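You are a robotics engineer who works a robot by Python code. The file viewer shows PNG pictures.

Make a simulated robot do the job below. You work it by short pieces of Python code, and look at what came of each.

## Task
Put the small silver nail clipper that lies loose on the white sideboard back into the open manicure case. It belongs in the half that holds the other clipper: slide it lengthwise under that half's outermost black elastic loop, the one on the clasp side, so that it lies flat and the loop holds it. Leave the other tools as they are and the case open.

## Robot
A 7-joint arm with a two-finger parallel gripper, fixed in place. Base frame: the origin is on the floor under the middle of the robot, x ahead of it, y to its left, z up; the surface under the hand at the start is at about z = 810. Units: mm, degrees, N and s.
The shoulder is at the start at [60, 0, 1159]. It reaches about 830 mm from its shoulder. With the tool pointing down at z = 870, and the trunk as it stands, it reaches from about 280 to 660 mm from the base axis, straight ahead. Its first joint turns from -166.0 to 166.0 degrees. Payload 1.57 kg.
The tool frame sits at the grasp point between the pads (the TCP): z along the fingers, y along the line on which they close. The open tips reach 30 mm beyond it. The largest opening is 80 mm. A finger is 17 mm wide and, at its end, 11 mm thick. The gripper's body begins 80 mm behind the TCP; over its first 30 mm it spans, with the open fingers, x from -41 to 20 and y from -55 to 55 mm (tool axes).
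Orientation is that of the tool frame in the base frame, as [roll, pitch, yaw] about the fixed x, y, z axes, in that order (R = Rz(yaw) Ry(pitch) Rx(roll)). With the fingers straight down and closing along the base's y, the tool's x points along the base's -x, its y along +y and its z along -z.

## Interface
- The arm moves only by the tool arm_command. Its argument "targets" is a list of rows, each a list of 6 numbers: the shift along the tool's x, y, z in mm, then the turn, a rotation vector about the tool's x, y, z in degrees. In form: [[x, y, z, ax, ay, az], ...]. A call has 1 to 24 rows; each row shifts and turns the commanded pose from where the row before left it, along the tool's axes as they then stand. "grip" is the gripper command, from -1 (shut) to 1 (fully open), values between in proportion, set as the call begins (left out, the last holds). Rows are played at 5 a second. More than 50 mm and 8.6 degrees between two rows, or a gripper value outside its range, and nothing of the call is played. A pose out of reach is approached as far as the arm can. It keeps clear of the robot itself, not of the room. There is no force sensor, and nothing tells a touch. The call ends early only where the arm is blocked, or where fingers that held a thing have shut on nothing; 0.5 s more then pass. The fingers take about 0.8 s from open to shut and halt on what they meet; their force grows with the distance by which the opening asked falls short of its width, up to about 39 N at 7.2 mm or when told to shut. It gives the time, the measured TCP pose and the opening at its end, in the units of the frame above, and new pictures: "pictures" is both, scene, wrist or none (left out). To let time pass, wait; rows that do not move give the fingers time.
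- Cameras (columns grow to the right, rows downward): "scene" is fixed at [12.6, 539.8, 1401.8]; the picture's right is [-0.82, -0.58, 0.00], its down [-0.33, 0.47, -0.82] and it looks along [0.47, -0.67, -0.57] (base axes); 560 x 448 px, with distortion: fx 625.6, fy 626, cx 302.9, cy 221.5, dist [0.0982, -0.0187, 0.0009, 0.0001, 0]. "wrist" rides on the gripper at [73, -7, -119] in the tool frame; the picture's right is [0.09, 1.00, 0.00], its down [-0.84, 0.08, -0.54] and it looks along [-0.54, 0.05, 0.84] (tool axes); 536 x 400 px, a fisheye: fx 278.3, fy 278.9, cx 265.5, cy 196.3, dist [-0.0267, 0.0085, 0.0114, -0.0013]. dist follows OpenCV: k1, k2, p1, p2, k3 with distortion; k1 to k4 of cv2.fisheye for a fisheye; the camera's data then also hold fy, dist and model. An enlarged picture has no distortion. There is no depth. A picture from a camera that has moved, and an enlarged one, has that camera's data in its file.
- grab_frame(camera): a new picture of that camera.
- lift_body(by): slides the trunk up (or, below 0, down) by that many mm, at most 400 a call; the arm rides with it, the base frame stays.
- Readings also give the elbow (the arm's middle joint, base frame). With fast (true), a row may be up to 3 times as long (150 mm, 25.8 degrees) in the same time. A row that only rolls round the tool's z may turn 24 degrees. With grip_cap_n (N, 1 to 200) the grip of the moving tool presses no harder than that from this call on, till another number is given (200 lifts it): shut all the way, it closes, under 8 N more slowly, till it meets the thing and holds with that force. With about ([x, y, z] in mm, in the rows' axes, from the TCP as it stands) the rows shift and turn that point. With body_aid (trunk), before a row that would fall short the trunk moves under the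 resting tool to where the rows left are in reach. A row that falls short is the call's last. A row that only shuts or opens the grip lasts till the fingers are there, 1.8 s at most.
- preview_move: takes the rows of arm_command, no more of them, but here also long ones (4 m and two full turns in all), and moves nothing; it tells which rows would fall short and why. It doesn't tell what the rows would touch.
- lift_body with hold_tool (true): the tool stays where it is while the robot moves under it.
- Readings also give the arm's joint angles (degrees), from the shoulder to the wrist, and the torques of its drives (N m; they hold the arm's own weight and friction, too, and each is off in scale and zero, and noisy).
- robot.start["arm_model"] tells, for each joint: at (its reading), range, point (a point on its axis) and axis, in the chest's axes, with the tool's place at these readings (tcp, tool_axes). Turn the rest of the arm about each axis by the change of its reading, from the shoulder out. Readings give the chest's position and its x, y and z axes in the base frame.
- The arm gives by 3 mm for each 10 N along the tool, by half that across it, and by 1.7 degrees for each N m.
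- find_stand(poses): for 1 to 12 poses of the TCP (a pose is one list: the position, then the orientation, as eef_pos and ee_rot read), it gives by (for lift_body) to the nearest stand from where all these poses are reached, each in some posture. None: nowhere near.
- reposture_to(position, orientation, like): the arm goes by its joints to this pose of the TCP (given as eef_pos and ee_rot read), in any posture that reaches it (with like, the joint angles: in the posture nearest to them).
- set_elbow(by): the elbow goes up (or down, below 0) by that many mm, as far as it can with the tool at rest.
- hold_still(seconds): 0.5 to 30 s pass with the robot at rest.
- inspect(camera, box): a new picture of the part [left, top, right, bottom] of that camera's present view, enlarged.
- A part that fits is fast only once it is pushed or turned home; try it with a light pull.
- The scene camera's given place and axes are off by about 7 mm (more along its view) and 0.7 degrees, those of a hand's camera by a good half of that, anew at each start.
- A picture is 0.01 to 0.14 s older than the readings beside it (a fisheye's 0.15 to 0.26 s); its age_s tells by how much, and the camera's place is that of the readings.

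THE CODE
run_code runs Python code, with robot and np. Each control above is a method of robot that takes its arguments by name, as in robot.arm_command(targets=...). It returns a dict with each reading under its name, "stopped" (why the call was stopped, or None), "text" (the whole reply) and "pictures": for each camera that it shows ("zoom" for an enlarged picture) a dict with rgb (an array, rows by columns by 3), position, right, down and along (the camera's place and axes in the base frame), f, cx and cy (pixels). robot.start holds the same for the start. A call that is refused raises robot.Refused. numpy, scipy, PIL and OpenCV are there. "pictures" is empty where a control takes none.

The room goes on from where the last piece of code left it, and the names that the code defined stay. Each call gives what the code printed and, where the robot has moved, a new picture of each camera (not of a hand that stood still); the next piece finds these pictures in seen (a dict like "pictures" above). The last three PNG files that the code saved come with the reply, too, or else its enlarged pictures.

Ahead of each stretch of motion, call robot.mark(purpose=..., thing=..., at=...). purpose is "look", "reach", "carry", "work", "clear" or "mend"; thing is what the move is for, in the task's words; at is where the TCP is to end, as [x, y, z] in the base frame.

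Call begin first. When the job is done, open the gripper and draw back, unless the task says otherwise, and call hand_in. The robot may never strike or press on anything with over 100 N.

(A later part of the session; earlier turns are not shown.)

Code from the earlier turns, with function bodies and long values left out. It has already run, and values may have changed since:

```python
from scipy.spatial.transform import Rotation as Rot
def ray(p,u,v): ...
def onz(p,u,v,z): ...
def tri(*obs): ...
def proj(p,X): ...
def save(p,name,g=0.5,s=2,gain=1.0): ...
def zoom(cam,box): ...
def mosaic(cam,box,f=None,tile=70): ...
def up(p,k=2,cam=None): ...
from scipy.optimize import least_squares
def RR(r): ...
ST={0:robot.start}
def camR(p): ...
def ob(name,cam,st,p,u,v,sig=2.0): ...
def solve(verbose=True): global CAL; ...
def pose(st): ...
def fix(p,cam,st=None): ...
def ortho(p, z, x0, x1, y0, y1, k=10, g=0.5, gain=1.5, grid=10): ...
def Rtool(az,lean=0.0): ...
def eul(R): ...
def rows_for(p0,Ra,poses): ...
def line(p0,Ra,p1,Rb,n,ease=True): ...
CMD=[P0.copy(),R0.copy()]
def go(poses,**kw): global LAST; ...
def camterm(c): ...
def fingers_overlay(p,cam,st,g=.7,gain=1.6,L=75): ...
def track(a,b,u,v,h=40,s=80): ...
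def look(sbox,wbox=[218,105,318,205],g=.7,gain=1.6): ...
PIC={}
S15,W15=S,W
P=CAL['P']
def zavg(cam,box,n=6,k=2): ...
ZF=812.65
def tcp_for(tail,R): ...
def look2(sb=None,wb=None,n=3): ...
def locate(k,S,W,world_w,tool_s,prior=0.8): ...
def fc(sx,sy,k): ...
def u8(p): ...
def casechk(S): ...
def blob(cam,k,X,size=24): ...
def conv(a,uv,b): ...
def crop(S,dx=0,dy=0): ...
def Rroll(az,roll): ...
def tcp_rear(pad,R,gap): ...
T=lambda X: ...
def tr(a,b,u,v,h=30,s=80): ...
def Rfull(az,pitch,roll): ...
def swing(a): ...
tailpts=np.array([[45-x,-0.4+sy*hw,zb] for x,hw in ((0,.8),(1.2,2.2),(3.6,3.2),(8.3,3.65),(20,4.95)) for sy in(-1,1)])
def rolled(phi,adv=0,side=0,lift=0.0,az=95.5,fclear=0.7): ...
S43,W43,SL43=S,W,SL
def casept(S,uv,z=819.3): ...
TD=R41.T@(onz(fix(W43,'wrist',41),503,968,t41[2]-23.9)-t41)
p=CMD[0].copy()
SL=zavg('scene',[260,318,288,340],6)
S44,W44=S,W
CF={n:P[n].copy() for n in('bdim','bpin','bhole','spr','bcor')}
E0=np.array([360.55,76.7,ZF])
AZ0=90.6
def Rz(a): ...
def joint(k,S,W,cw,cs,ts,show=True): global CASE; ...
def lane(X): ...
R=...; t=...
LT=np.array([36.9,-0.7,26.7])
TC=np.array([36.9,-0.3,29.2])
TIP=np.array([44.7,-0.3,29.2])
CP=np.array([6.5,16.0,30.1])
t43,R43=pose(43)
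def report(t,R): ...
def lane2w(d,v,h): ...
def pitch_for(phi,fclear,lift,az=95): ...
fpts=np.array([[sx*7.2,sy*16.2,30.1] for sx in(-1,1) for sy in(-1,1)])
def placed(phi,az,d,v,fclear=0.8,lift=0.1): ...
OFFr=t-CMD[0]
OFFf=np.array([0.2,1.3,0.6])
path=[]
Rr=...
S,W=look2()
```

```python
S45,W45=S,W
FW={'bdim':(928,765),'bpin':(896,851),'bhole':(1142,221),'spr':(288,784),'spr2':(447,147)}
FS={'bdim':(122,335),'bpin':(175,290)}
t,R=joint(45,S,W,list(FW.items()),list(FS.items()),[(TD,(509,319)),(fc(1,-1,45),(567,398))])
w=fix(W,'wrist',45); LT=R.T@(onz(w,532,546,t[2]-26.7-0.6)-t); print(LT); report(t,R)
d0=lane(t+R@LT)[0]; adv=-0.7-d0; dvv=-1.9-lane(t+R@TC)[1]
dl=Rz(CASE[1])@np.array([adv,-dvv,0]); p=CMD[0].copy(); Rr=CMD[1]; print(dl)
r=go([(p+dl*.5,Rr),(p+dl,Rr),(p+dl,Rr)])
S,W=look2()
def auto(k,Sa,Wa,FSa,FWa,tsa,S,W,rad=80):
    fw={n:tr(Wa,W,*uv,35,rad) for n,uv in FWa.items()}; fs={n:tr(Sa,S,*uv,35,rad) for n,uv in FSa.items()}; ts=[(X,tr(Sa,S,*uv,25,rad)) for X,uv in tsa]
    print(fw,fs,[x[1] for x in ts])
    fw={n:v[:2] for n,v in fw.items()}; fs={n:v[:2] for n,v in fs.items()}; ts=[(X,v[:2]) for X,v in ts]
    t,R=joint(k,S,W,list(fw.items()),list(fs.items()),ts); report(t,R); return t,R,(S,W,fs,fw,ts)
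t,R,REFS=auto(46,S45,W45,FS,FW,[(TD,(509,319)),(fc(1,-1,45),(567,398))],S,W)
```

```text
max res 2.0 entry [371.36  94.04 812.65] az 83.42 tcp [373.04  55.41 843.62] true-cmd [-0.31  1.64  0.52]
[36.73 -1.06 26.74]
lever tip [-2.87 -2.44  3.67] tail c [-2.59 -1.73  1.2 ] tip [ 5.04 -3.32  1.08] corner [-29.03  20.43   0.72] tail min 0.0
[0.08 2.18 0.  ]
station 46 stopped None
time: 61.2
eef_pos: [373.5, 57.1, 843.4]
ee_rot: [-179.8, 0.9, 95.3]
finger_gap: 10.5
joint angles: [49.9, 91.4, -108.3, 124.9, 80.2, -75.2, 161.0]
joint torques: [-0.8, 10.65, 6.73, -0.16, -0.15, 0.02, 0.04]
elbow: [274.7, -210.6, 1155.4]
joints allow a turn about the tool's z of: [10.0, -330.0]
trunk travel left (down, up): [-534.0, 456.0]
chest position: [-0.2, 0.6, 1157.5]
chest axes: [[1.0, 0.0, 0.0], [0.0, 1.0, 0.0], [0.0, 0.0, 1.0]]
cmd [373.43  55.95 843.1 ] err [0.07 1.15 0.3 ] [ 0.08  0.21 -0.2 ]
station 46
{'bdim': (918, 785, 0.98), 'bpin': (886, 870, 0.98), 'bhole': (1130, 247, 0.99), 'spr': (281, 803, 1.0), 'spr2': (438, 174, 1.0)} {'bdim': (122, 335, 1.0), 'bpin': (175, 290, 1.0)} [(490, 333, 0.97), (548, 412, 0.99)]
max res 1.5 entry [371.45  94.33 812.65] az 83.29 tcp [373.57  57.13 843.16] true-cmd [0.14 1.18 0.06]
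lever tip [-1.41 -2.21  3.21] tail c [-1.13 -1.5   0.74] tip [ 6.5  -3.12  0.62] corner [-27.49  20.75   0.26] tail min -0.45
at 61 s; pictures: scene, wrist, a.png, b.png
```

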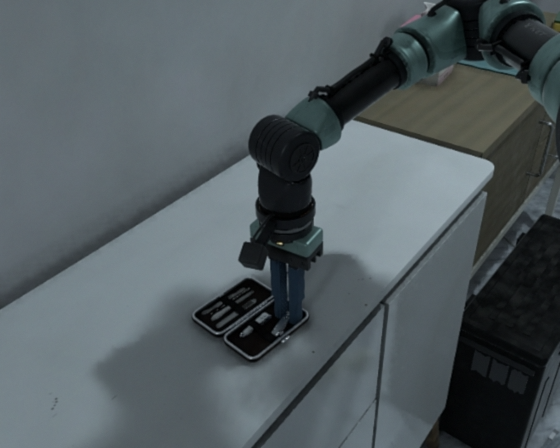

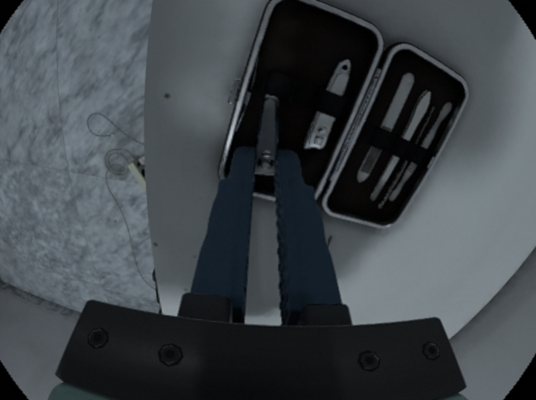

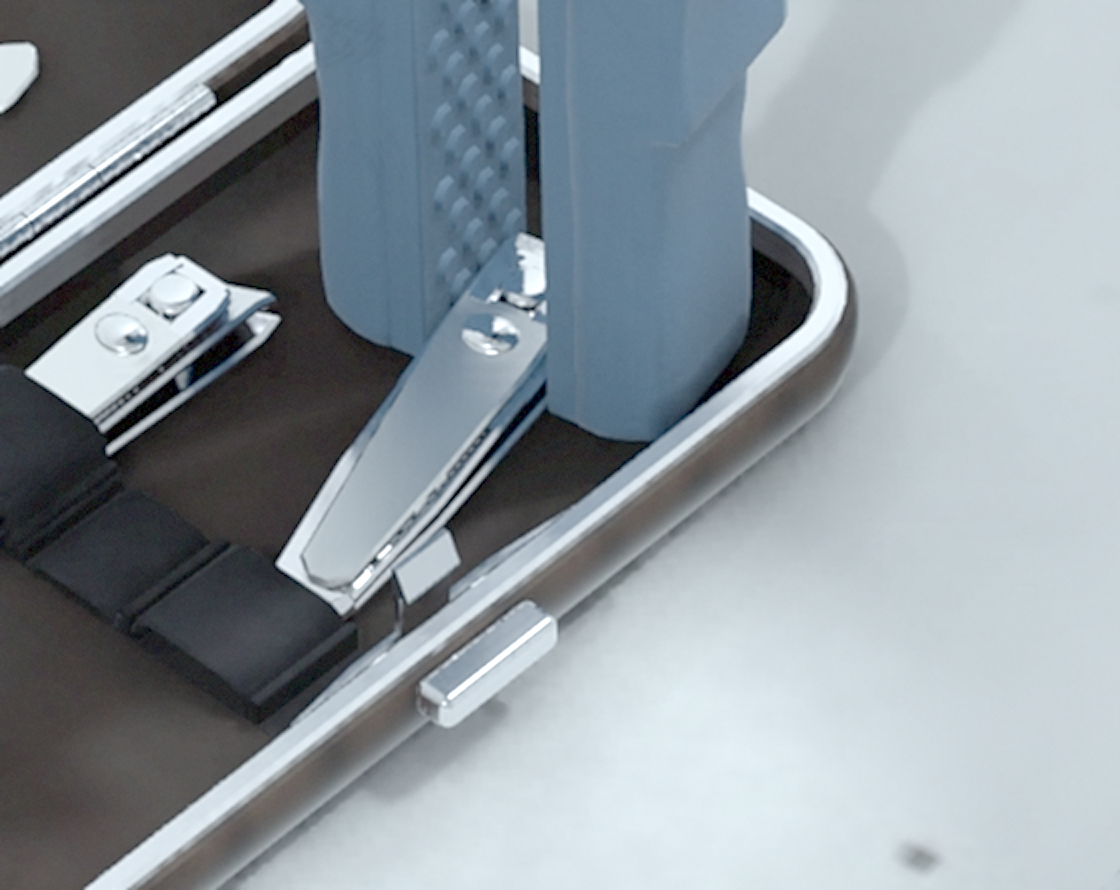

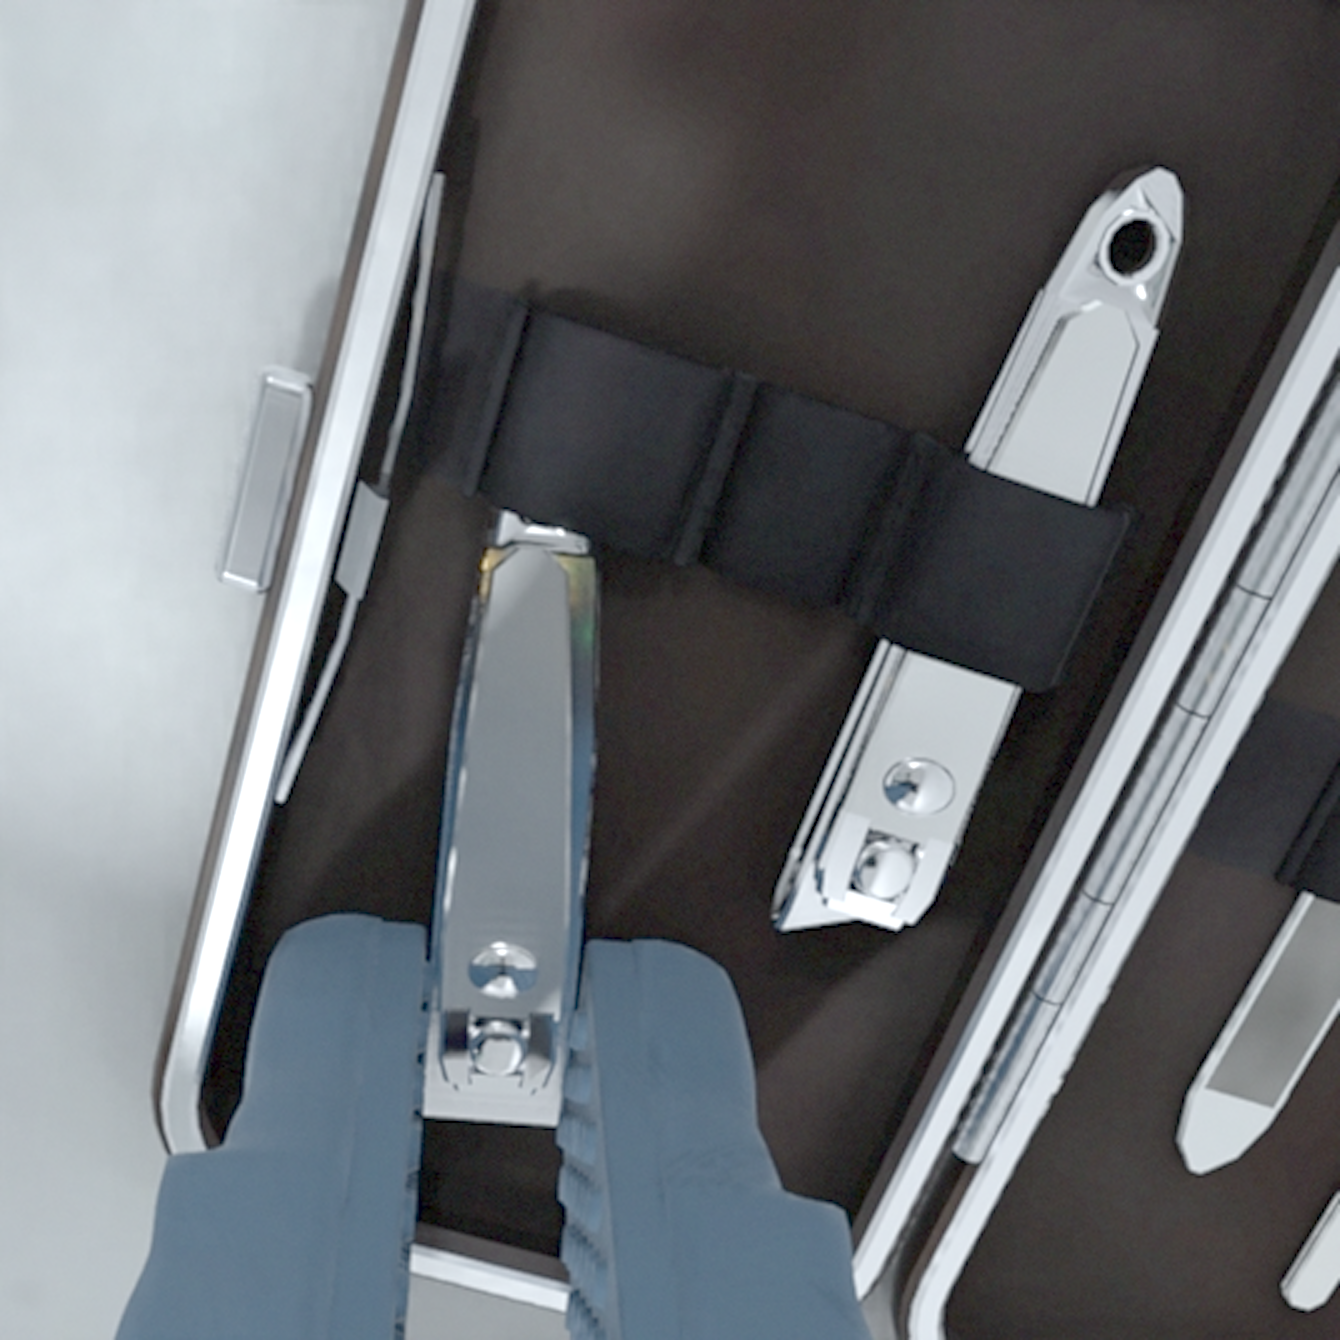

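```python
import inspect as _i
S,W=look2()
Z=zavg('scene',[259,319,287,341],6,2); save(Z,'c.png',.55,1,2.5)
t,R=CAL['pose'][46]; report(t,R)
```

```text
station 46
lever tip [-1.41 -2.21  3.21] tail c [-1.13 -1.5   0.74] tip [ 6.5  -3.12  0.62] corner [-27.49  20.75   0.26] tail min -0.45
at 61 s; pictures: a.png, b.png, c.png
```

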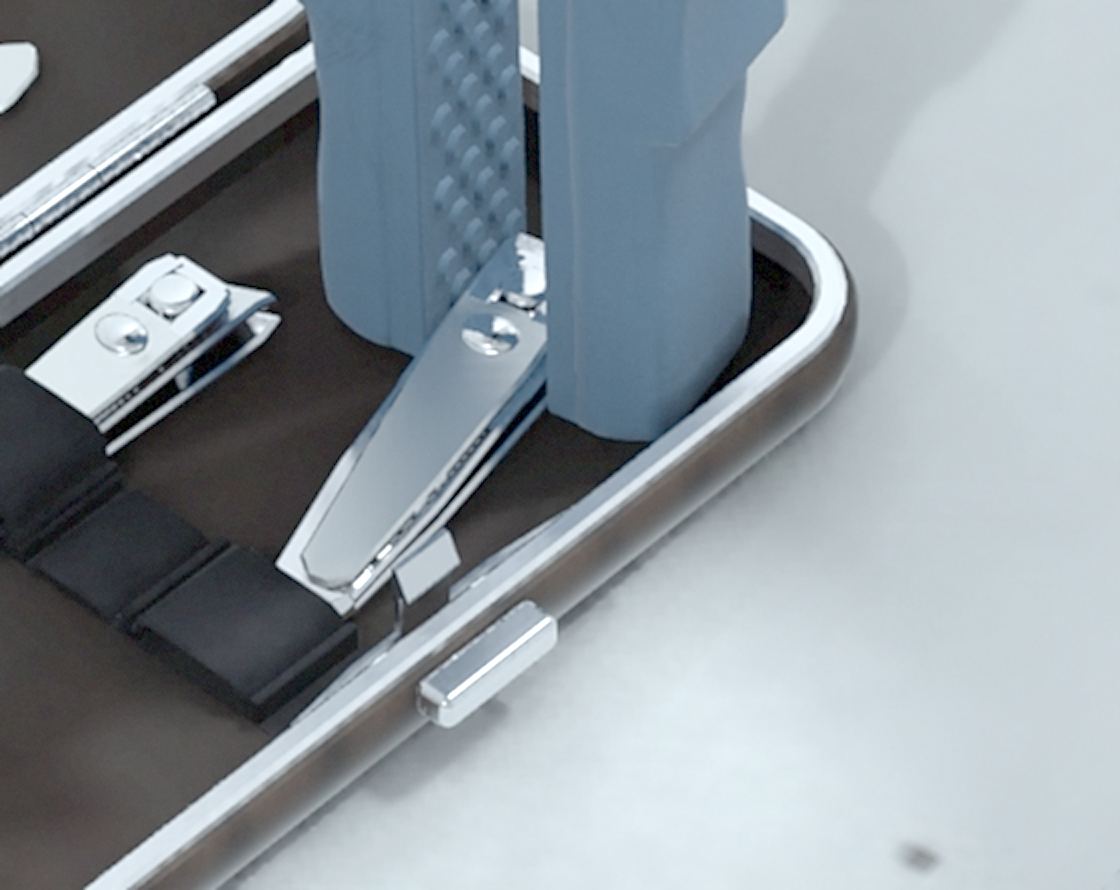

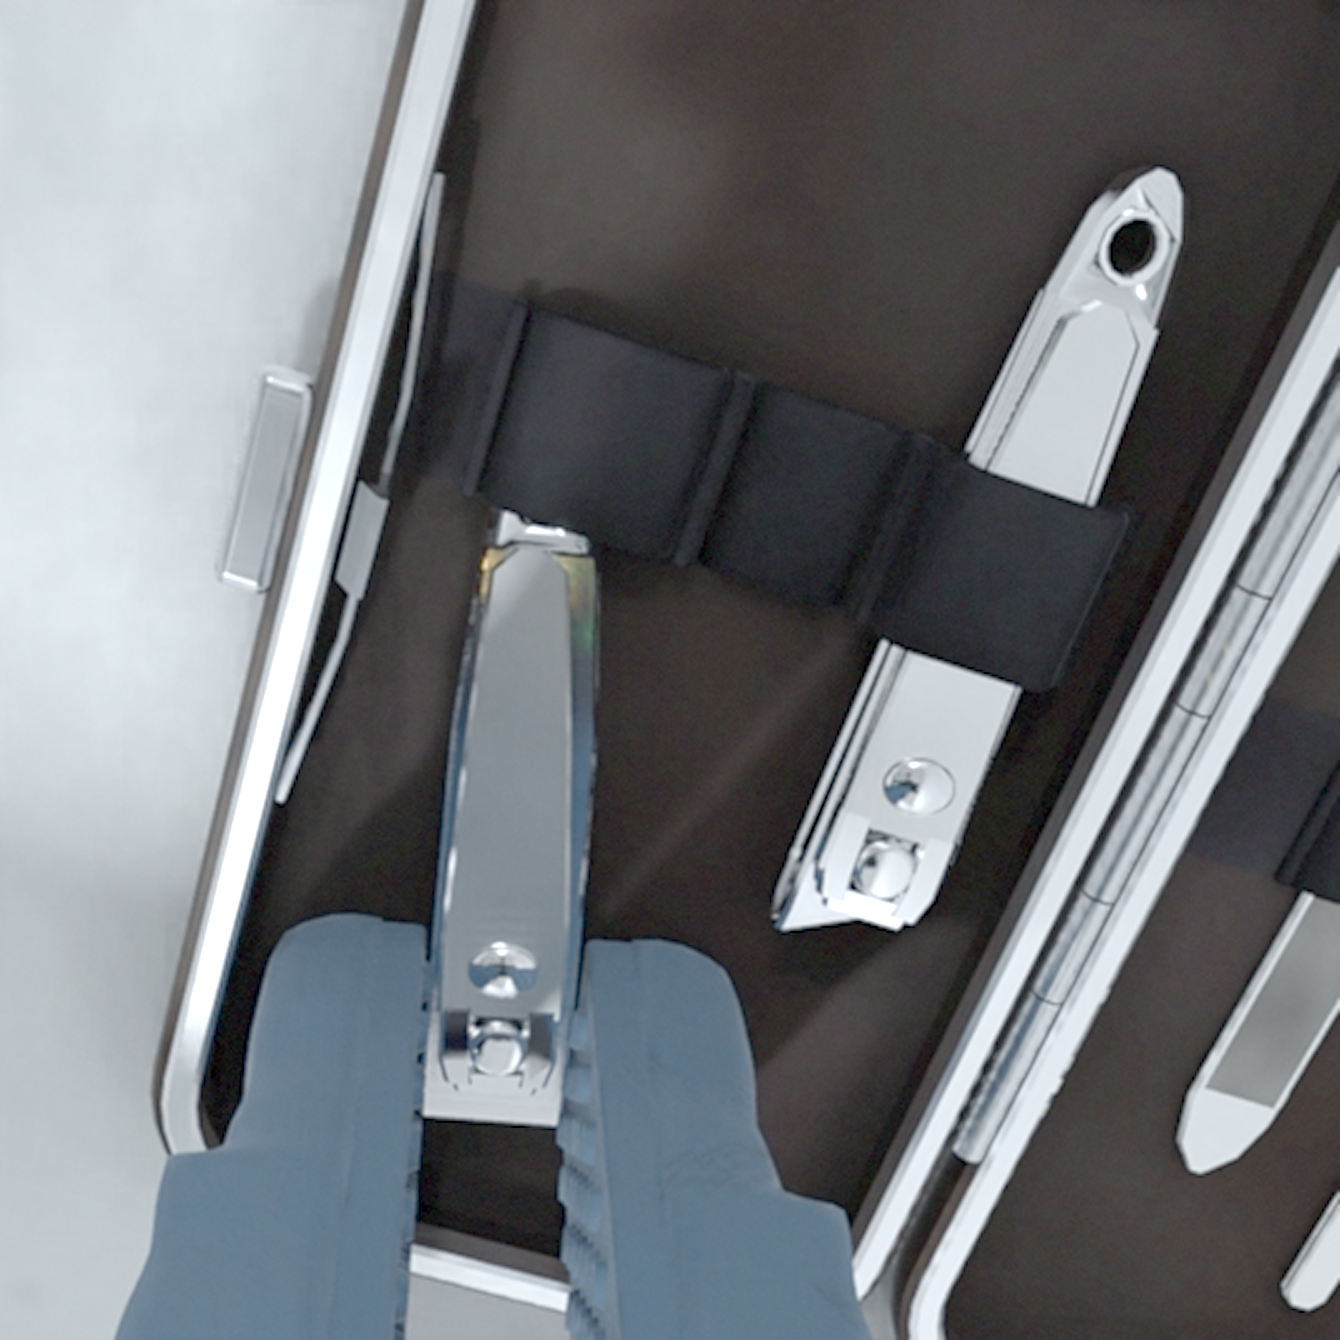

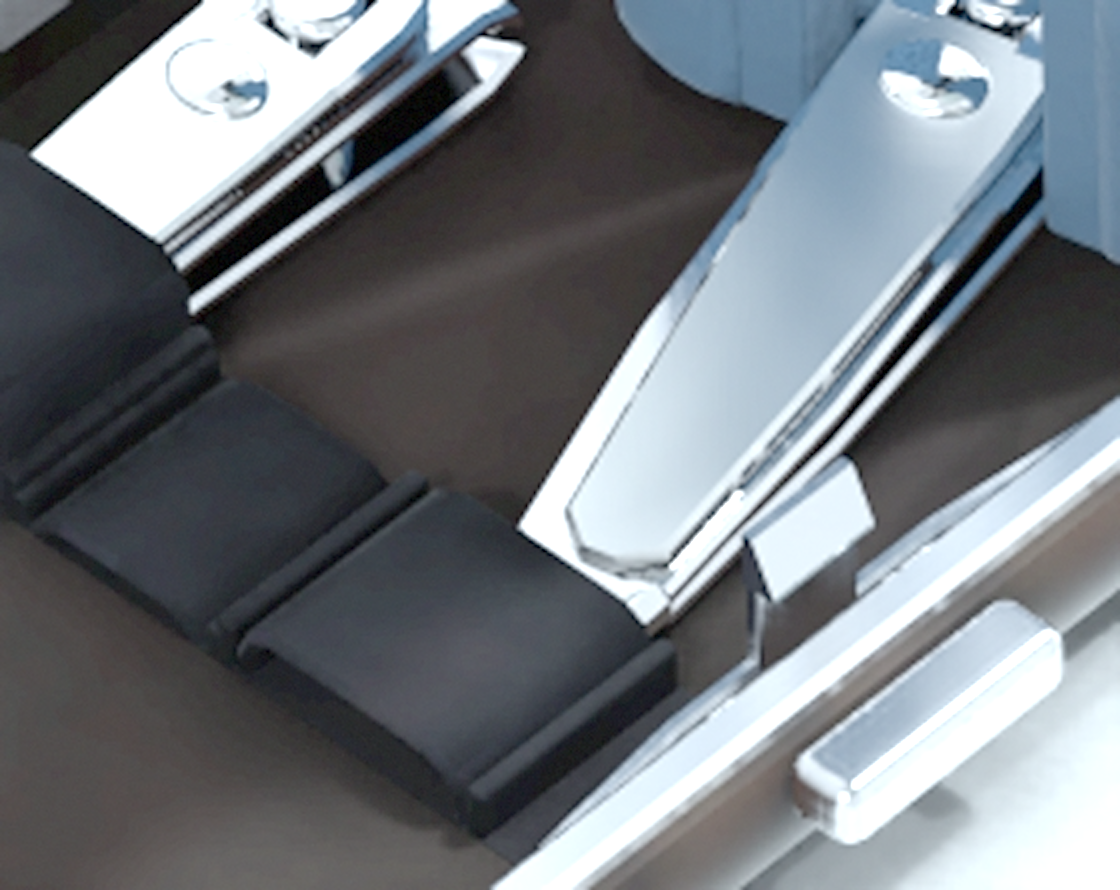

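```python
for k in range(38,47):
    if k in CAL['pose']:
        t,R=CAL['pose'][k]; print(k,'true-read',t-np.array(ST[k]['eef_pos']),'read',ST[k]['eef_pos'],np.round(Rot.from_matrix(R@np.diag([1,-1,-1])).as_euler('ZYX',degrees=True),1))
t46,R46=CAL['pose'][46]; C0=t46+R46@CP; C0[2]=ZF
def pinned(phi,az,C,lift=0.05):
    pitch,tz=pitch_for(phi,0.0,lift); Rr=Rfull(az,pitch,phi); q=C-Rr@CP; q[2]=tz; return q,Rr,pitch
for phi,az in [(0,95.5),(6,95.7),(12,96.2),(18,97.3),(24,99),(30,101),(36,103.5),(36,95),(40,105),(40,96)]:
    q,Rr,pitch=pinned(phi,az,C0); print(phi,az,round(pitch,1),q,end=' '); report(q,Rr)
print(ST[46]['text'])
```

```text
41 true-read [ 0.32  0.52 -1.28] read [375.8, 45.8, 844.2] [95.1 -0.2  0.2]
43 true-read [-0.32  1.19 -0.28] read [389.7, 53.0, 848.8] [95.4 12.4 29.9]
44 true-read [0.07 0.01 0.39] read [389.2, 57.5, 848.4] [95.4 12.4 29.9]
45 true-read [ 0.04  1.61 -0.18] read [373.0, 53.8, 843.8] [95.2  0.9  0.2]
46 true-read [ 0.07  0.03 -0.24] read [373.5, 57.1, 843.4] [95.3  0.9  0.2]
0 95.5 -0.3 [373.57  56.42 842.82] lever tip [-1.57 -2.3   3.65] tail c [-1.23 -1.6   1.19] tip [ 6.39 -3.25  1.24] corner [-27.49  20.75   0.11] tail min 0.05
6 95.7 2.0 [376.69  57.97 844.52] lever tip [-1.38 -2.    4.13] tail c [-1.2  -1.53  1.59] tip [ 6.42 -3.21  1.32] corner [-27.49  20.75   0.06] tail min 0.05
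12 96.2 4.3 [379.95  59.59 845.91] lever tip [-1.18 -1.67  4.65] tail c [-1.15 -1.45  2.07] tip [ 6.43 -3.18  1.49] corner [-27.49  20.75   0.1 ] tail min 0.05
18 97.3 6.6 [383.32  61.27 846.92] lever tip [-1.09 -1.48  5.11] tail c [-1.22 -1.49  2.53] tip [ 6.3  -3.37  1.63] corner [-27.49  20.75   0.17] tail min 0.05
24 99 8.8 [386.7   63.   847.46] lever tip [-1.11 -1.43  5.5 ] tail c [-1.41 -1.67  2.95] tip [ 6.01 -3.76  1.76] corner [-27.49  20.75   0.21] tail min 0.05
30 101 10.8 [390.02  64.83 847.58] lever tip [-1.14 -1.4   5.82] tail c [-1.61 -1.86  3.33] tip [ 5.69 -4.19  1.86] corner [-27.49  20.75   0.25] tail min 0.05
36 103.5 12.7 [393.22  66.76 847.3 ] lever tip [-1.27 -1.5   6.08] tail c [-1.91 -2.15  3.66] tip [ 5.23 -4.78  1.95] corner [-27.49  20.75   0.29] tail min 0.05
36 95 12.7 [393.49  66.09 847.3 ] lever tip [1.73 2.62 6.08] tail c [1.2  1.88 3.66] tip [8.65 0.34 1.95] corner [-27.49  20.75   0.29] tail min 0.05
40 105 13.9 [395.27  68.05 846.87] lever tip [-1.25 -1.43  6.2 ] tail c [-1.99 -2.22  3.86] tip [ 5.05 -5.02  1.99] corner [-27.49  20.75   0.29] tail min 0.05
40 96 13.9 [395.73  67.01 846.87] lever tip [1.9  2.95 6.2 ] tail c [1.29 2.06 3.86] tip [8.68 0.39 1.99] corner [-27.49  20.75   0.29] tail min 0.05
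time: 61.2
eef_pos: [373.5, 57.1, 843.4]
ee_rot: [-179.8, 0.9, 95.3]
finger_gap: 10.5
joint angles: [49.9, 91.4, -108.3, 124.9, 80.2, -75.2, 161.0]
joint torques: [-0.8, 10.65, 6.73, -0.16, -0.15, 0.02, 0.04]
elbow: [274.7, -210.6, 1155.4]
joints allow a turn about the tool's z of: [10.0, -330.0]
trunk travel left (down, up): [-534.0, 456.0]
chest position: [-0.2, 0.6, 1157.5]
chest axes: [[1.0, 0.0, 0.0], [0.0, 1.0, 0.0], [0.0, 0.0, 1.0]]
at 61 s; pictures: none, as the robot has not moved
```

```python
OFF=np.array([0.1,1.2,0.15])
azf=lambda phi: np.interp(phi,[0,6,12,18,24,30,36],[95.5,95.7,96.2,97.3,98.8,100.6,102.8])
phis=[1.5,3,4.5,6,8,10,12,14,16,18,20,22,24,26,28,30,32,34,35.3,36]
poses=[]
for phi in phis:
    q,Rr,pitch=pinned(phi,azf(phi),C0,0.15); press=min(1,phi/4.5)*1.9
    poses.append((q-OFF-[0,0,press],Rr))
poses+= [poses[-1]]*2
print(robot.preview_move(targets=rows_for(CMD[0],CMD[1],poses))['text'])
robot.mark(purpose='work',thing='small silver nail clipper, lifting the outermost elastic loop with its tail',at=[float(v) for v in poses[-1][0]])
r=go(poses)
S,W=look2()
Z=zavg('scene',[259,319,287,341],6,2); save(Z,'c.png',.55,1,2.5)
```

```text
every row is in reach
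station 47 stopped None
time: 65.7
eef_pos: [393.8, 66.8, 846.3]
ee_rot: [-143.7, 12.6, 102.7]
finger_gap: 10.5
joint angles: [23.4, 85.5, -109.7, 81.8, 106.7, -103.3, 139.8]
joint torques: [-0.58, 13.38, 5.35, -0.03, 0.12, -0.03, 0.04]
elbow: [344.3, -93.9, 1128.3]
joints allow a turn about the tool's z of: [40.0, -310.0]
trunk travel left (down, up): [-534.0, 456.0]
chest position: [-1.3, -0.4, 1161.4]
chest axes: [[1.0, 0.0, 0.0002], [0.0, 1.0, 0.0001], [-0.0002, -0.0001, 1.0]]
cmd [393.16  65.42 845.26] err [0.64 1.38 1.04] [-0.11  0.27 -0.17]
station 47
at 66 s; pictures: scene, wrist, a.png, b.png, c.png
```

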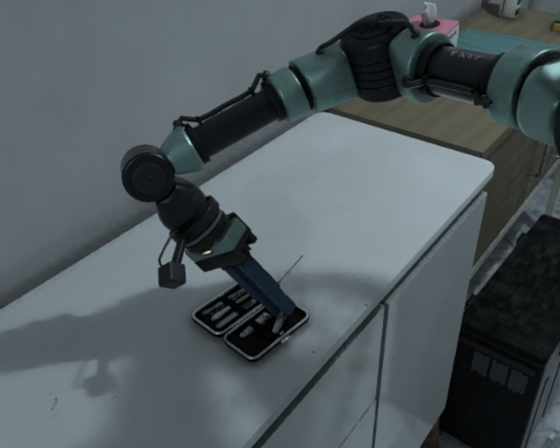

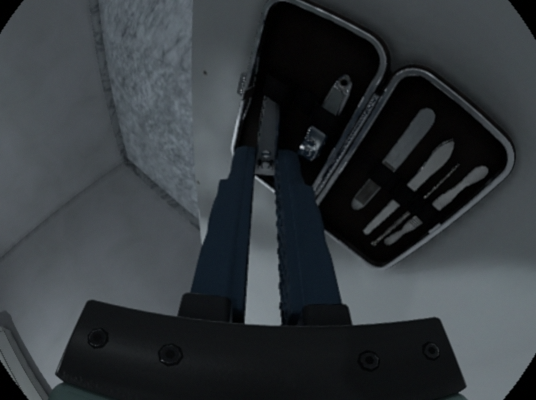

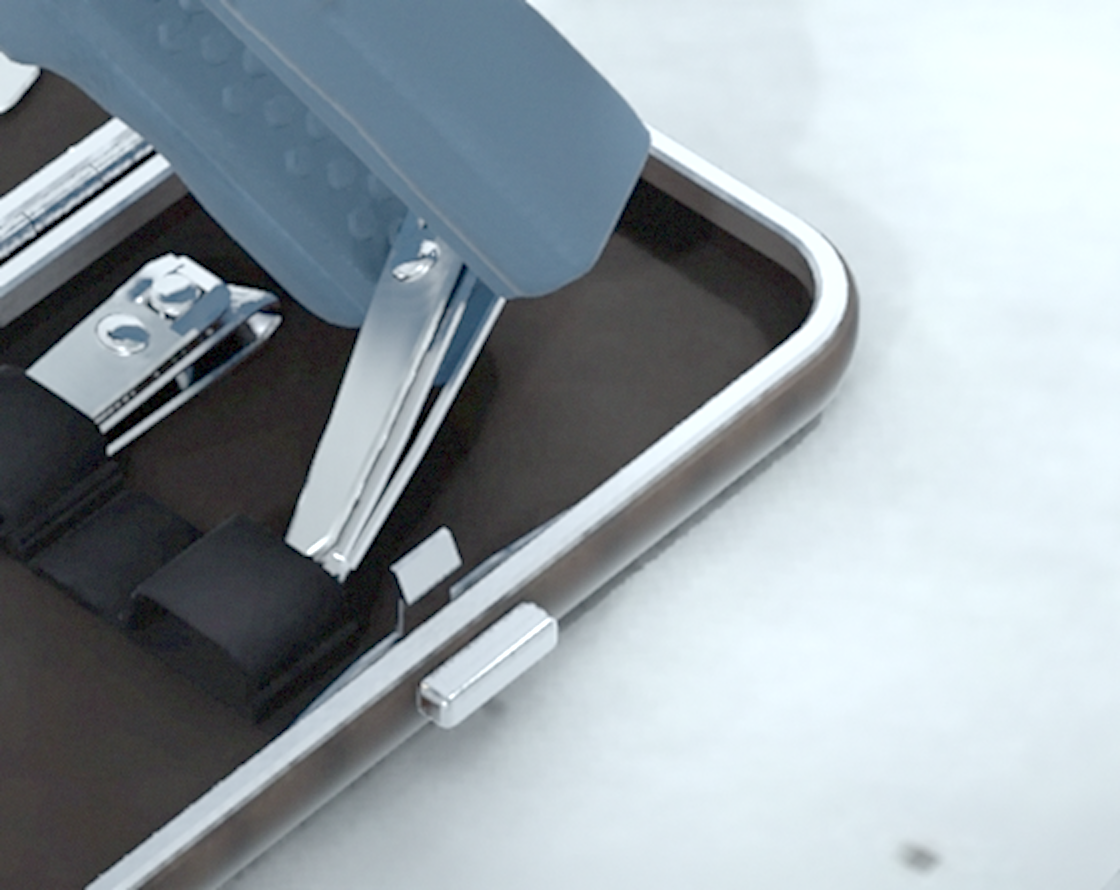

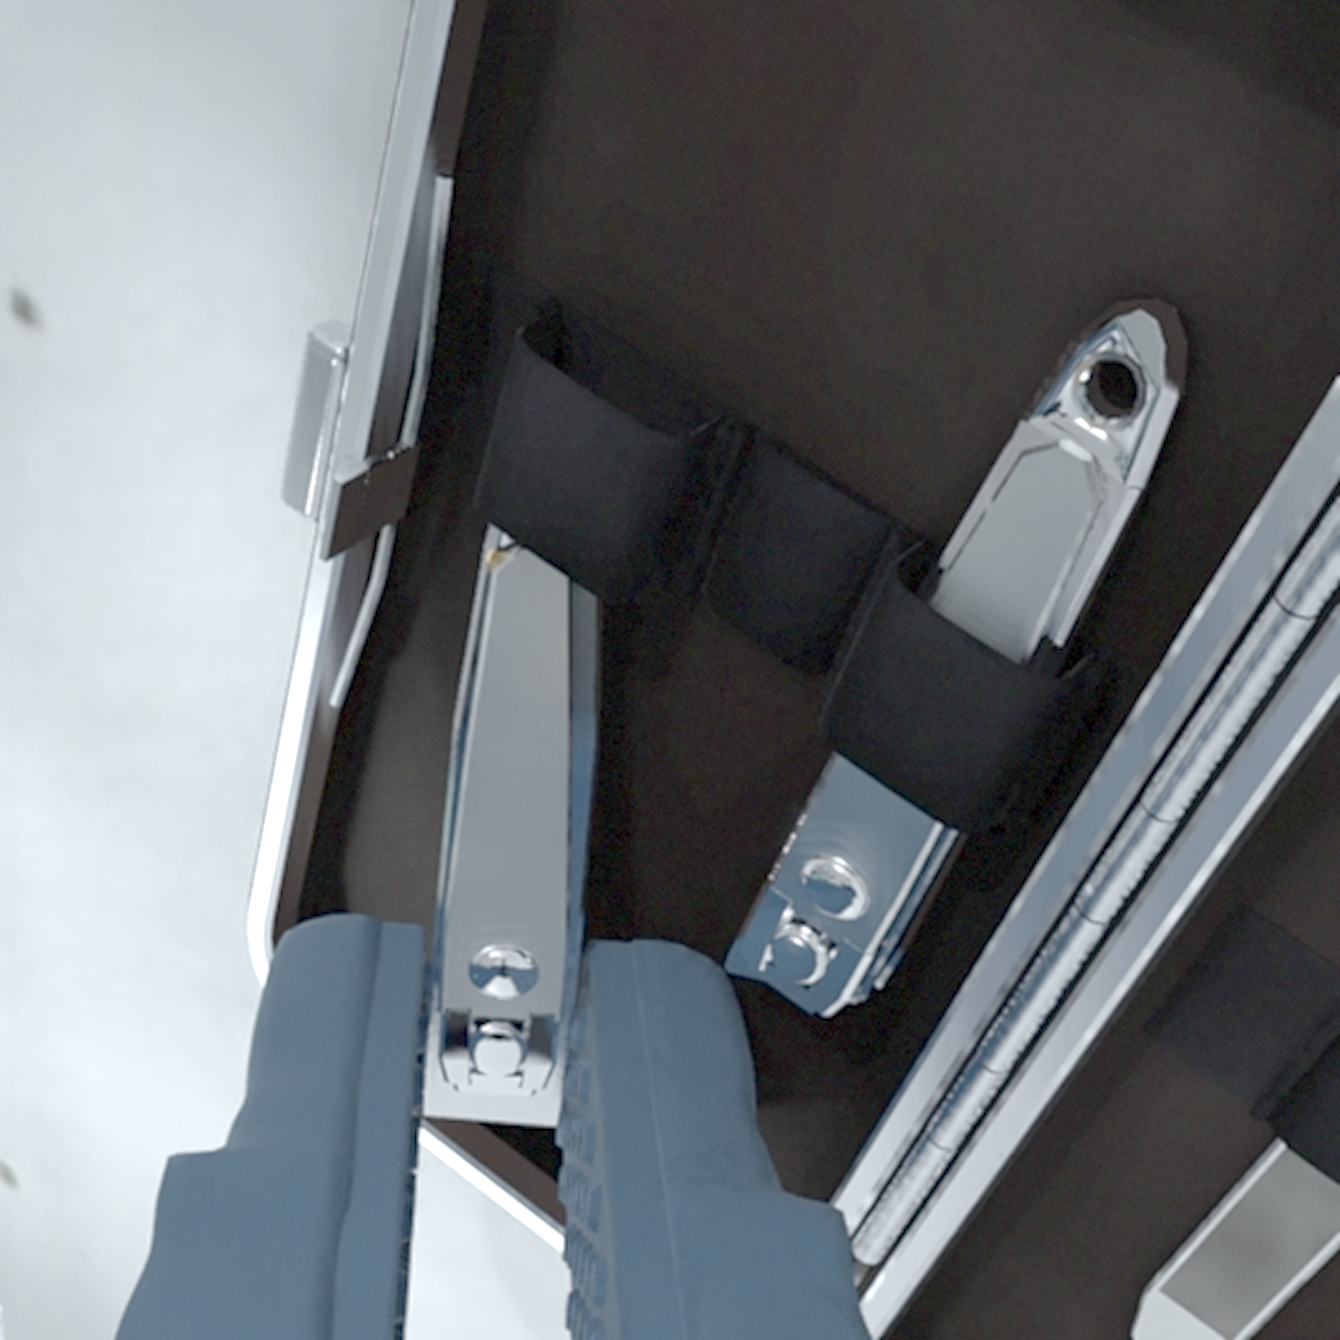

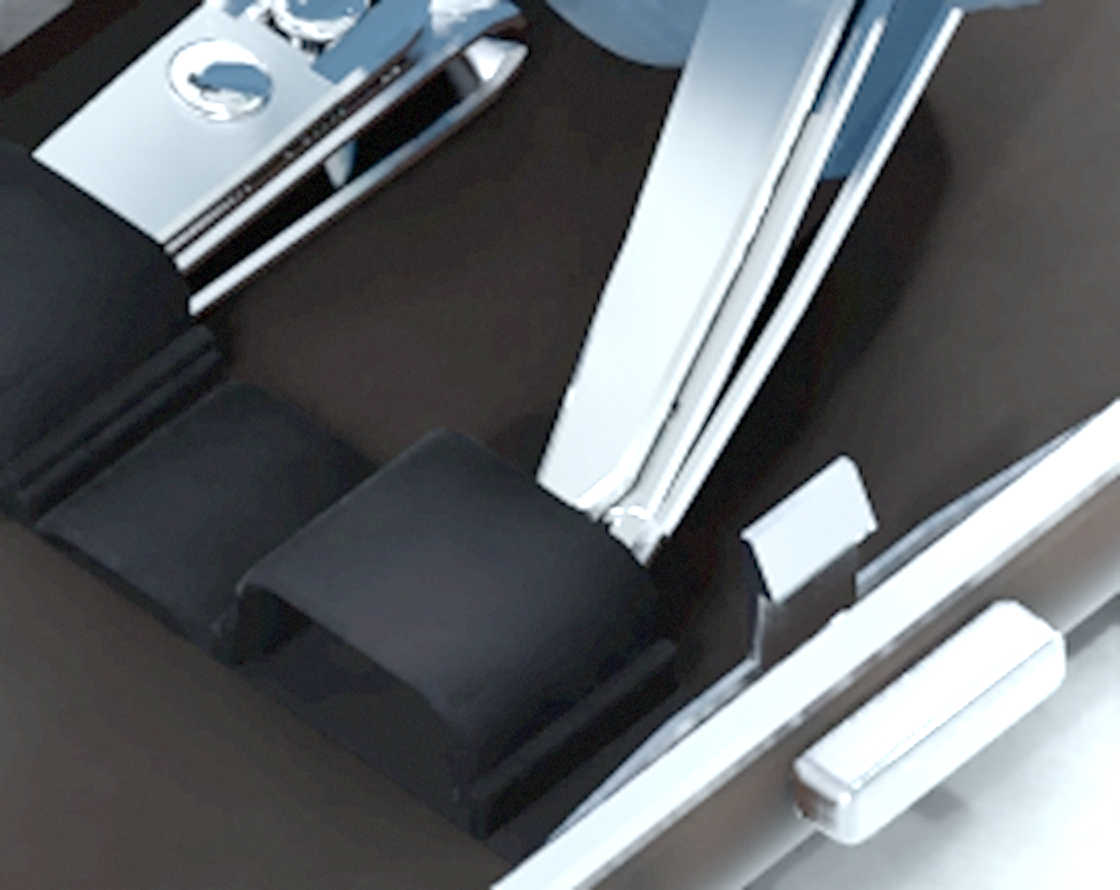

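```python
S47,W47=S,W
FS={'bdim':tr(REFS[0],S,*REFS[2]['bdim'],35,40)[:2],'bpin':tr(REFS[0],S,*REFS[2]['bpin'],35,40)[:2]}
print(REFS[2],FS,REFS[3],REFS[4])
FW={'bdim':(835,888),'bpin':(800,955),'bhole':(1114,390),'spr':(335,704),'spr2':(447,178)}
ts=[(TD,(417,261))]
t,R=joint(47,S,W,list(FW.items()),list(FS.items()),ts); report(t,R)
w=fix(W,'wrist',47); s=fix(S,'scene')
for n,X in [('LT',LT),('TC',TC),('CP',CP),('TD',TD)]:
    print(n,proj(w,t+R@X),proj(s,t+R@X))
for h in [4,5,6,7]:
    print(h,[np.round(proj(w,lane2w(0,v,h))[0]) for v in (-4,0,4)],[np.round(proj(s,lane2w(0,v,h))[0]) for v in (-4,0,4)])
Zw=zavg('wrist',[250,85,310,135],6,2); save(Zw,'c.png',.5,1,3)
```

```text
{'bdim': (122, 335), 'bpin': (175, 290)} {'bdim': (123, 333), 'bpin': (176, 289)} {'bdim': (918, 785), 'bpin': (886, 870), 'bhole': (1130, 247), 'spr': (281, 803), 'spr2': (438, 174)} [(array([ 7.86, -0.32, 23.93]), (490, 333)), ([np.float64(8.196244508882458), np.float64(-6.130668188710034), np.float64(29.908431191981478)], (548, 412))]
max res 0.9 entry [371.5   94.12 812.65] az 82.94 tcp [393.04  66.99 846.77] true-cmd [-0.12  1.57  1.52]
lever tip [-0.47 -1.56  5.7 ] tail c [-1.1  -2.24  3.29] tip [ 6.06 -4.81  1.58] corner [-26.89  20.42  -0.21] tail min -0.33
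LT [[532. 546.]] [[306.6  555.98]]
TC [[543.07 535.75]] [[318.53 576.74]]
CP [[715.61 968.9 ]] [[341.31 316.61]]
TD [[503. 968.]] [[417.68 260.65]]
4 [array([520., 511.]), array([567., 543.]), array([614., 576.])] [array([324., 588.]), array([290., 565.]), array([255., 541.])]
5 [array([511., 516.]), array([558., 549.]), array([606., 582.])] [array([324., 579.]), array([289., 556.]), array([255., 532.])]
6 [array([502., 522.]), array([549., 554.]), array([597., 587.])] [array([324., 571.]), array([289., 547.]), array([255., 524.])]
7 [array([493., 527.]), array([541., 560.]), array([588., 593.])] [array([323., 562.]), array([289., 539.]), array([254., 515.])]
at 66 s; pictures: c.png
```

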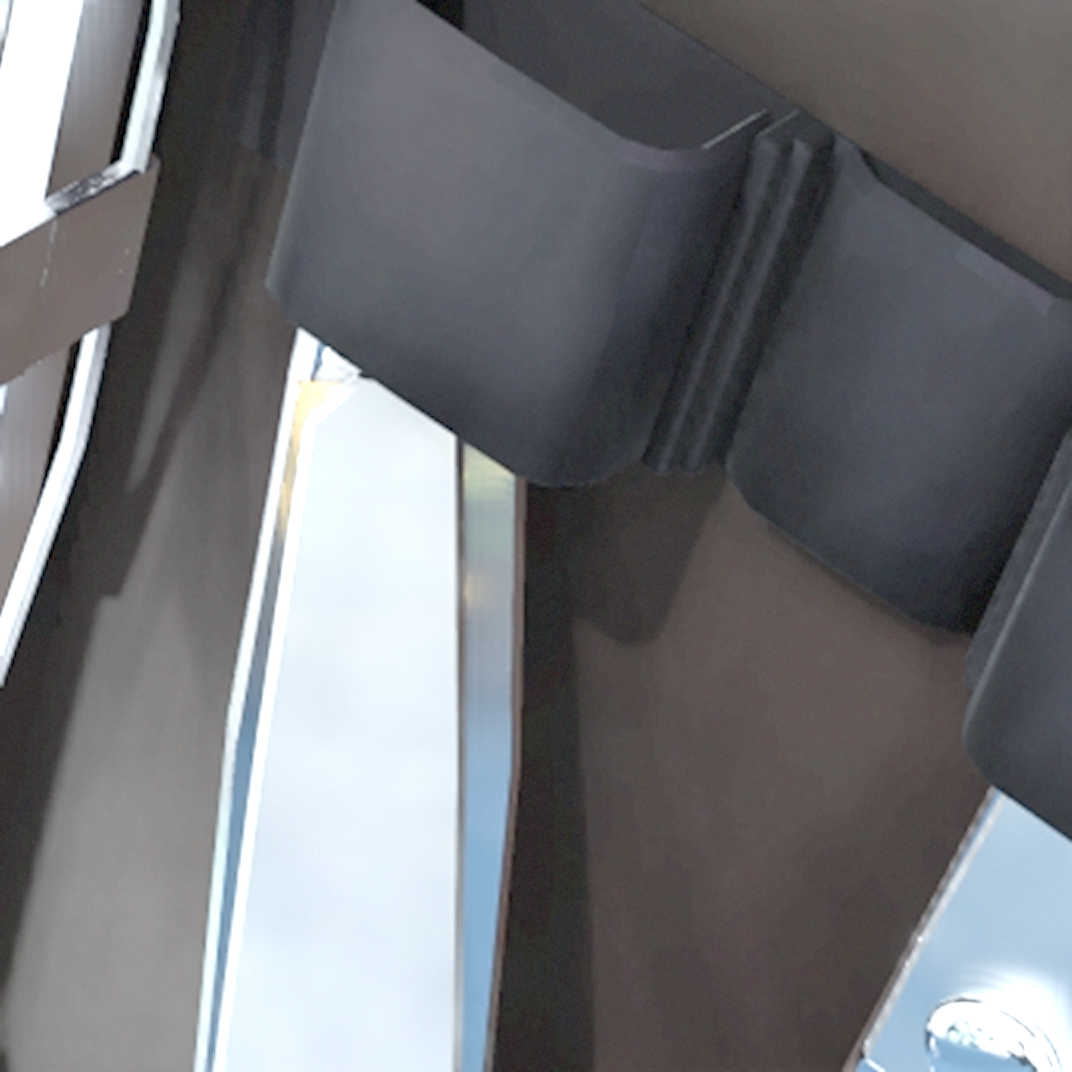

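```python
t47,R47=CAL['pose'][47]; C1=t47+R47@CP; C1[2]=ZF
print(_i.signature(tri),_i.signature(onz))
S46,W46=PIC[46]; s46=fix(S46,'scene'); w46=fix(W46,'wrist',46)
pts={}
for n,(us,uw) in {'upjaw':((277,298),(780,931)),'lowjaw':((281,318),(773,912)),'levL':((229,291),(848,918)),'levR':((172,256),(905,928))}.items():
    X=tri([(s46,*us),(w46,*uw)]) if len(_i.signature(tri).parameters)==1 else None
    print(n,X); pts[n]=X
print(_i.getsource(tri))
```

```text
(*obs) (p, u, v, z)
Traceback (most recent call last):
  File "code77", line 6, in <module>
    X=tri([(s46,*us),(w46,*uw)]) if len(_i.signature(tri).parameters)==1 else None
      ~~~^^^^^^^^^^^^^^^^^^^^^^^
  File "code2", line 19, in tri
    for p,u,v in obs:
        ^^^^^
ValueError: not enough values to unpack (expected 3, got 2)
at 66 s; pictures: none, as the robot has not moved
```

```python
pts={}
for n,(us,uw) in {'upjaw':((277,298),(780,931)),'lowjaw':((281,318),(773,912)),'levL':((229,291),(848,918)),'levR':((172,256),(905,928))}.items():
    X=tri((s46,*us),(w46,*uw)); X=X[0] if isinstance(X,tuple) else X
    print(n,lane(X)); pts[n]=X
edge=np.array([[x,np.interp(x,[25,36.7,41.4,43.8,45],[-5.35,-4.05,-3.6,-2.6,-1.2]),28.07] for x in np.arange(30,45,.1)])
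lev=np.array([[36.73,-1.85,26.74],[36.73,-0.2,26.74],[35.9,-2.75,26.62],[35,-3.65,26.5],[35,1.4,26.5]])
def clear(q,Rr):
    e=np.array([lane(q+Rr@p) for p in edge]); H=e[e[:,0]>=0,2].max()
    return round(H,2),[list(np.round(lane(q+Rr@p)[[0,2]]-[0,H],2)) for p in lev]
np.set_printoptions(legacy='1.25')
print('now',clear(t47,R47),{n:R47.T@(X-t47) for n,X in pts.items()})
for phi,az in [(36,102.8),(40,104.5),(44,106),(44,103),(44,98),(48,108),(48,104),(48,99),(52,110),(52,101)]:
    q,Rr,pitch=pinned(phi,az,C1); print(phi,az,round(pitch,1),clear(q,Rr)); report(q,Rr); print({n:Rr.T@(X-q) for n,X in pts.items()})
```

```text
upjaw [-21.7   23.24   3.73]
lowjaw [-21.18  22.53   2.17]
levL [-19.74  27.56   3.1 ]
levR [-17.33  30.96   6.86]
now (5.95, [[-0.59, 0.21], [-0.34, -0.75], [-1.45, 1.0], [-2.37, 1.81], [-1.6, -1.11]]) {'upjaw': array([ 9.48, 16.77, 23.69]), 'lowjaw': array([10.53, 17.17, 25.09]), 'levL': array([ 9.99, 20.89, 21.32]), 'levR': array([10.26, 21.81, 15.8 ])}
36 102.8 12.7 (6.28, [[-0.66, 0.25], [-0.4, -0.7], [-1.51, 1.04], [-2.43, 1.85], [-1.66, -1.05]])
lever tip [-0.54 -1.67  6.08] tail c [-1.17 -2.33  3.66] tip [ 5.99 -4.91  1.95] corner [-26.89  20.42   0.29] tail min 0.05
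{'upjaw': array([ 9.57, 17.09, 24.09]), 'lowjaw': array([10.63, 17.49, 25.48]), 'levL': array([10.08, 21.22, 21.74]), 'levR': array([10.33, 22.18, 16.22])}
40 104.5 13.9 (6.55, [[-0.7, 0.15], [-0.47, -0.88], [-1.52, 1.0], [-2.41, 1.86], [-1.71, -1.29]])
lever tip [-0.59 -1.7   6.2 ] tail c [-1.33 -2.48  3.86] tip [ 5.71 -5.27  1.99] corner [-26.89  20.42   0.29] tail min 0.05
{'upjaw': array([ 9.36, 16.74, 23.93]), 'lowjaw': array([10.45, 17.24, 25.26]), 'levL': array([ 9.74, 20.72, 21.31]), 'levR': array([ 9.8 , 21.33, 15.74])}
44 106 15.0 (6.84, [[-0.61, -0.01], [-0.42, -1.12], [-1.4, 0.89], [-2.25, 1.81], [-1.66, -1.58]])
lever tip [-0.52 -1.6   6.3 ] tail c [-1.37 -2.51  4.04] tip [ 5.56 -5.46  2.02] corner [-26.89  20.42   0.34] tail min 0.05
{'upjaw': array([ 9.17, 16.4 , 23.84]), 'lowjaw': array([10.3 , 16.98, 25.1 ]), 'levL': array([ 9.44, 20.21, 20.97]), 'levR': array([ 9.32, 20.46, 15.37])}
44 103 15.0 (7.29, [[0.54, -0.46], [0.66, -1.57], [-0.24, 0.44], [-1.07, 1.36], [-0.68, -2.03]])
lever tip [ 0.6  -0.19  6.3 ] tail c [-0.21 -1.14  4.04] tip [ 6.87 -3.73  2.02] corner [-26.89  20.42   0.34] tail min 0.05
{'upjaw': array([ 9.4 , 16.21, 23.94]), 'lowjaw': array([10.51, 16.77, 25.23]), 'levL': array([ 9.91, 19.97, 21.03]), 'levR': array([10.  , 20.15, 15.42])}
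44 98 15.0 (7.99, [[2.28, -1.16], [2.3, -2.27], [1.54, -0.26], [0.73, 0.66], [0.8, -2.73]])
lever tip [2.29 2.28 6.3 ] tail c [1.57 1.27 4.04] tip [ 8.85 -0.69  2.02] corner [-26.89  20.42   0.34] tail min 0.05
{'upjaw': array([ 9.76, 15.89, 24.12]), 'lowjaw': array([10.82, 16.41, 25.46]), 'levL': array([10.67, 19.53, 21.16]), 'levR': array([11.09, 19.57, 15.57])}
48 108 16.0 (7.03, [[-0.7, -0.11], [-0.53, -1.28], [-1.45, 0.84], [-2.26, 1.81], [-1.77, -1.8]])
lever tip [-0.62 -1.71  6.36] tail c [-1.58 -2.72  4.19] tip [ 5.21 -5.89  2.04] corner [-26.89  20.42   0.35] tail min 0.05
{'upjaw': array([ 8.94, 16.05, 23.74]), 'lowjaw': array([10.11, 16.72, 24.92]), 'levL': array([ 9.07, 19.68, 20.63]), 'levR': array([ 8.74, 19.59, 15.04])}
48 104 16.0 (7.69, [[0.82, -0.76], [0.9, -1.94], [0.09, 0.19], [-0.71, 1.16], [-0.46, -2.45]])
lever tip [0.86 0.18 6.36] tail c [-0.03 -0.89  4.19] tip [ 6.97 -3.59  2.04] corner [-26.89  20.42   0.35] tail min 0.05
{'upjaw': array([ 9.25, 15.81, 23.87]), 'lowjaw': array([10.39, 16.45, 25.1 ]), 'levL': array([ 9.69, 19.37, 20.71]), 'levR': array([ 9.64, 19.18, 15.11])}
48 99 16.0 (8.4, [[2.53, -1.47], [2.51, -2.65], [1.82, -0.52], [1.04, 0.45], [0.99, -3.16]])
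lever tip [2.52 2.68 6.36] tail c [1.73 1.53 4.19] tip [ 8.93 -0.55  2.04] corner [-26.89  20.42   0.35] tail min 0.05
{'upjaw': array([ 9.61, 15.5 , 24.06]), 'lowjaw': array([10.71, 16.1 , 25.34]), 'levL': array([10.45, 18.94, 20.86]), 'levR': array([10.73, 18.62, 15.27])}
52 110 17.0 (7.19, [[-0.75, -0.19], [-0.62, -1.44], [-1.46, 0.8], [-2.23, 1.81], [-1.85, -2.0]])
lever tip [-0.68 -1.78  6.4 ] tail c [-1.76 -2.89  4.33] tip [ 4.89 -6.29  2.06] corner [-26.89  20.42   0.38] tail min 0.05
{'upjaw': array([ 8.71, 15.7 , 23.68]), 'lowjaw': array([ 9.92, 16.45, 24.77]), 'levL': array([ 8.69, 19.14, 20.36]), 'levR': array([ 8.17, 18.72, 14.79])}
52 101 17.0 (8.67, [[2.49, -1.67], [2.44, -2.92], [1.81, -0.68], [1.06, 0.33], [0.92, -3.48]])
lever tip [2.47 2.59 6.4 ] tail c [1.58 1.33 4.33] tip [ 8.67 -0.99  2.06] corner [-26.89  20.42   0.38] tail min 0.05
{'upjaw': array([ 9.4 , 15.18, 24.01]), 'lowjaw': array([10.54, 15.87, 25.21]), 'levL': array([10.1 , 18.43, 20.57]), 'levR': array([10.18, 17.77, 15.01])}
at 66 s; pictures: none, as the robot has not moved
```

```python
poses=[]
for phi,az,lift in [(37,103.3,.2),(39,104.3,.3),(41,105.1,.4),(43,105.8,.5),(44.5,106,.5),(45,105.3,.5),(45,104.2,.5),(45,103,.5)]:
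    q,Rr,pitch=pinned(phi,az,C0,lift); poses.append((q-OFF-[0,0,2.2],Rr))
poses+= [poses[-1]]*2
pv=robot.preview_move(targets=rows_for(CMD[0],CMD[1],poses))['text']; print(pv)
assert 'every row' in pv
robot.mark(purpose='work',thing='small silver nail clipper, its lever under the outermost elastic loop',at=[float(v) for v in poses[-1][0]])
r=go(poses)
S,W=look2()
Z=zavg('scene',[259,319,287,341],6,2); save(Z,'c.png',.55,1,2.5)
REFS=(S47,W47,FS,FW,ts)
t,R,REFS=auto(48,*REFS,S,W); print(clear(t,R))
```

```text
every row is in reach
station 48 stopped None
time: 67.8
eef_pos: [396.9, 70.1, 844.9]
ee_rot: [-134.5, 14.6, 102.8]
finger_gap: 10.5
joint angles: [14.7, 87.4, -118.4, 68.1, 117.6, -106.3, 133.2]
joint torques: [-0.96, 13.89, 4.48, -1.54, -0.1, 0.07, 0.05]
elbow: [357.6, -49.0, 1130.5]
joints allow a turn about the tool's z of: [40.0, -310.0]
trunk travel left (down, up): [-534.0, 456.0]
chest position: [-0.4, -0.9, 1160.0]
chest axes: [[1.0, 0.0, 0.0003], [0.0, 1.0, 0.0], [-0.0003, 0.0, 1.0]]
cmd [398.05  67.47 843.81] err [-1.15  2.63  1.09] [-0.21  0.45 -0.33]
station 48
{'bdim': (794, 896, 0.85), 'bpin': (765, 961, 0.79), 'bhole': (1034, 399, 0.63), 'spr': (364, 692, 0.94), 'spr2': (428, 182, 0.95)} {'bdim': (124, 333, 0.82), 'bpin': (178, 289, 0.42)} [(388, 251, 0.82)]
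max res 1.5 entry [371.39  94.23 812.65] az 82.76 tcp [397.72  69.07 845.63] true-cmd [-0.32  1.6   1.83]
lever tip [0.71 0.06 6.32] tail c [-0.09 -0.95  4.09] tip [ 7.   -3.53  2.12] corner [-26.94  20.32  -0.12] tail min 0.09
(7.46, [[0.65, -0.59], [0.77, -1.73], [-0.12, 0.32], [-0.95, 1.25], [-0.59, -2.24]])
at 68 s; pictures: scene, wrist, a.png, b.png, c.png
```

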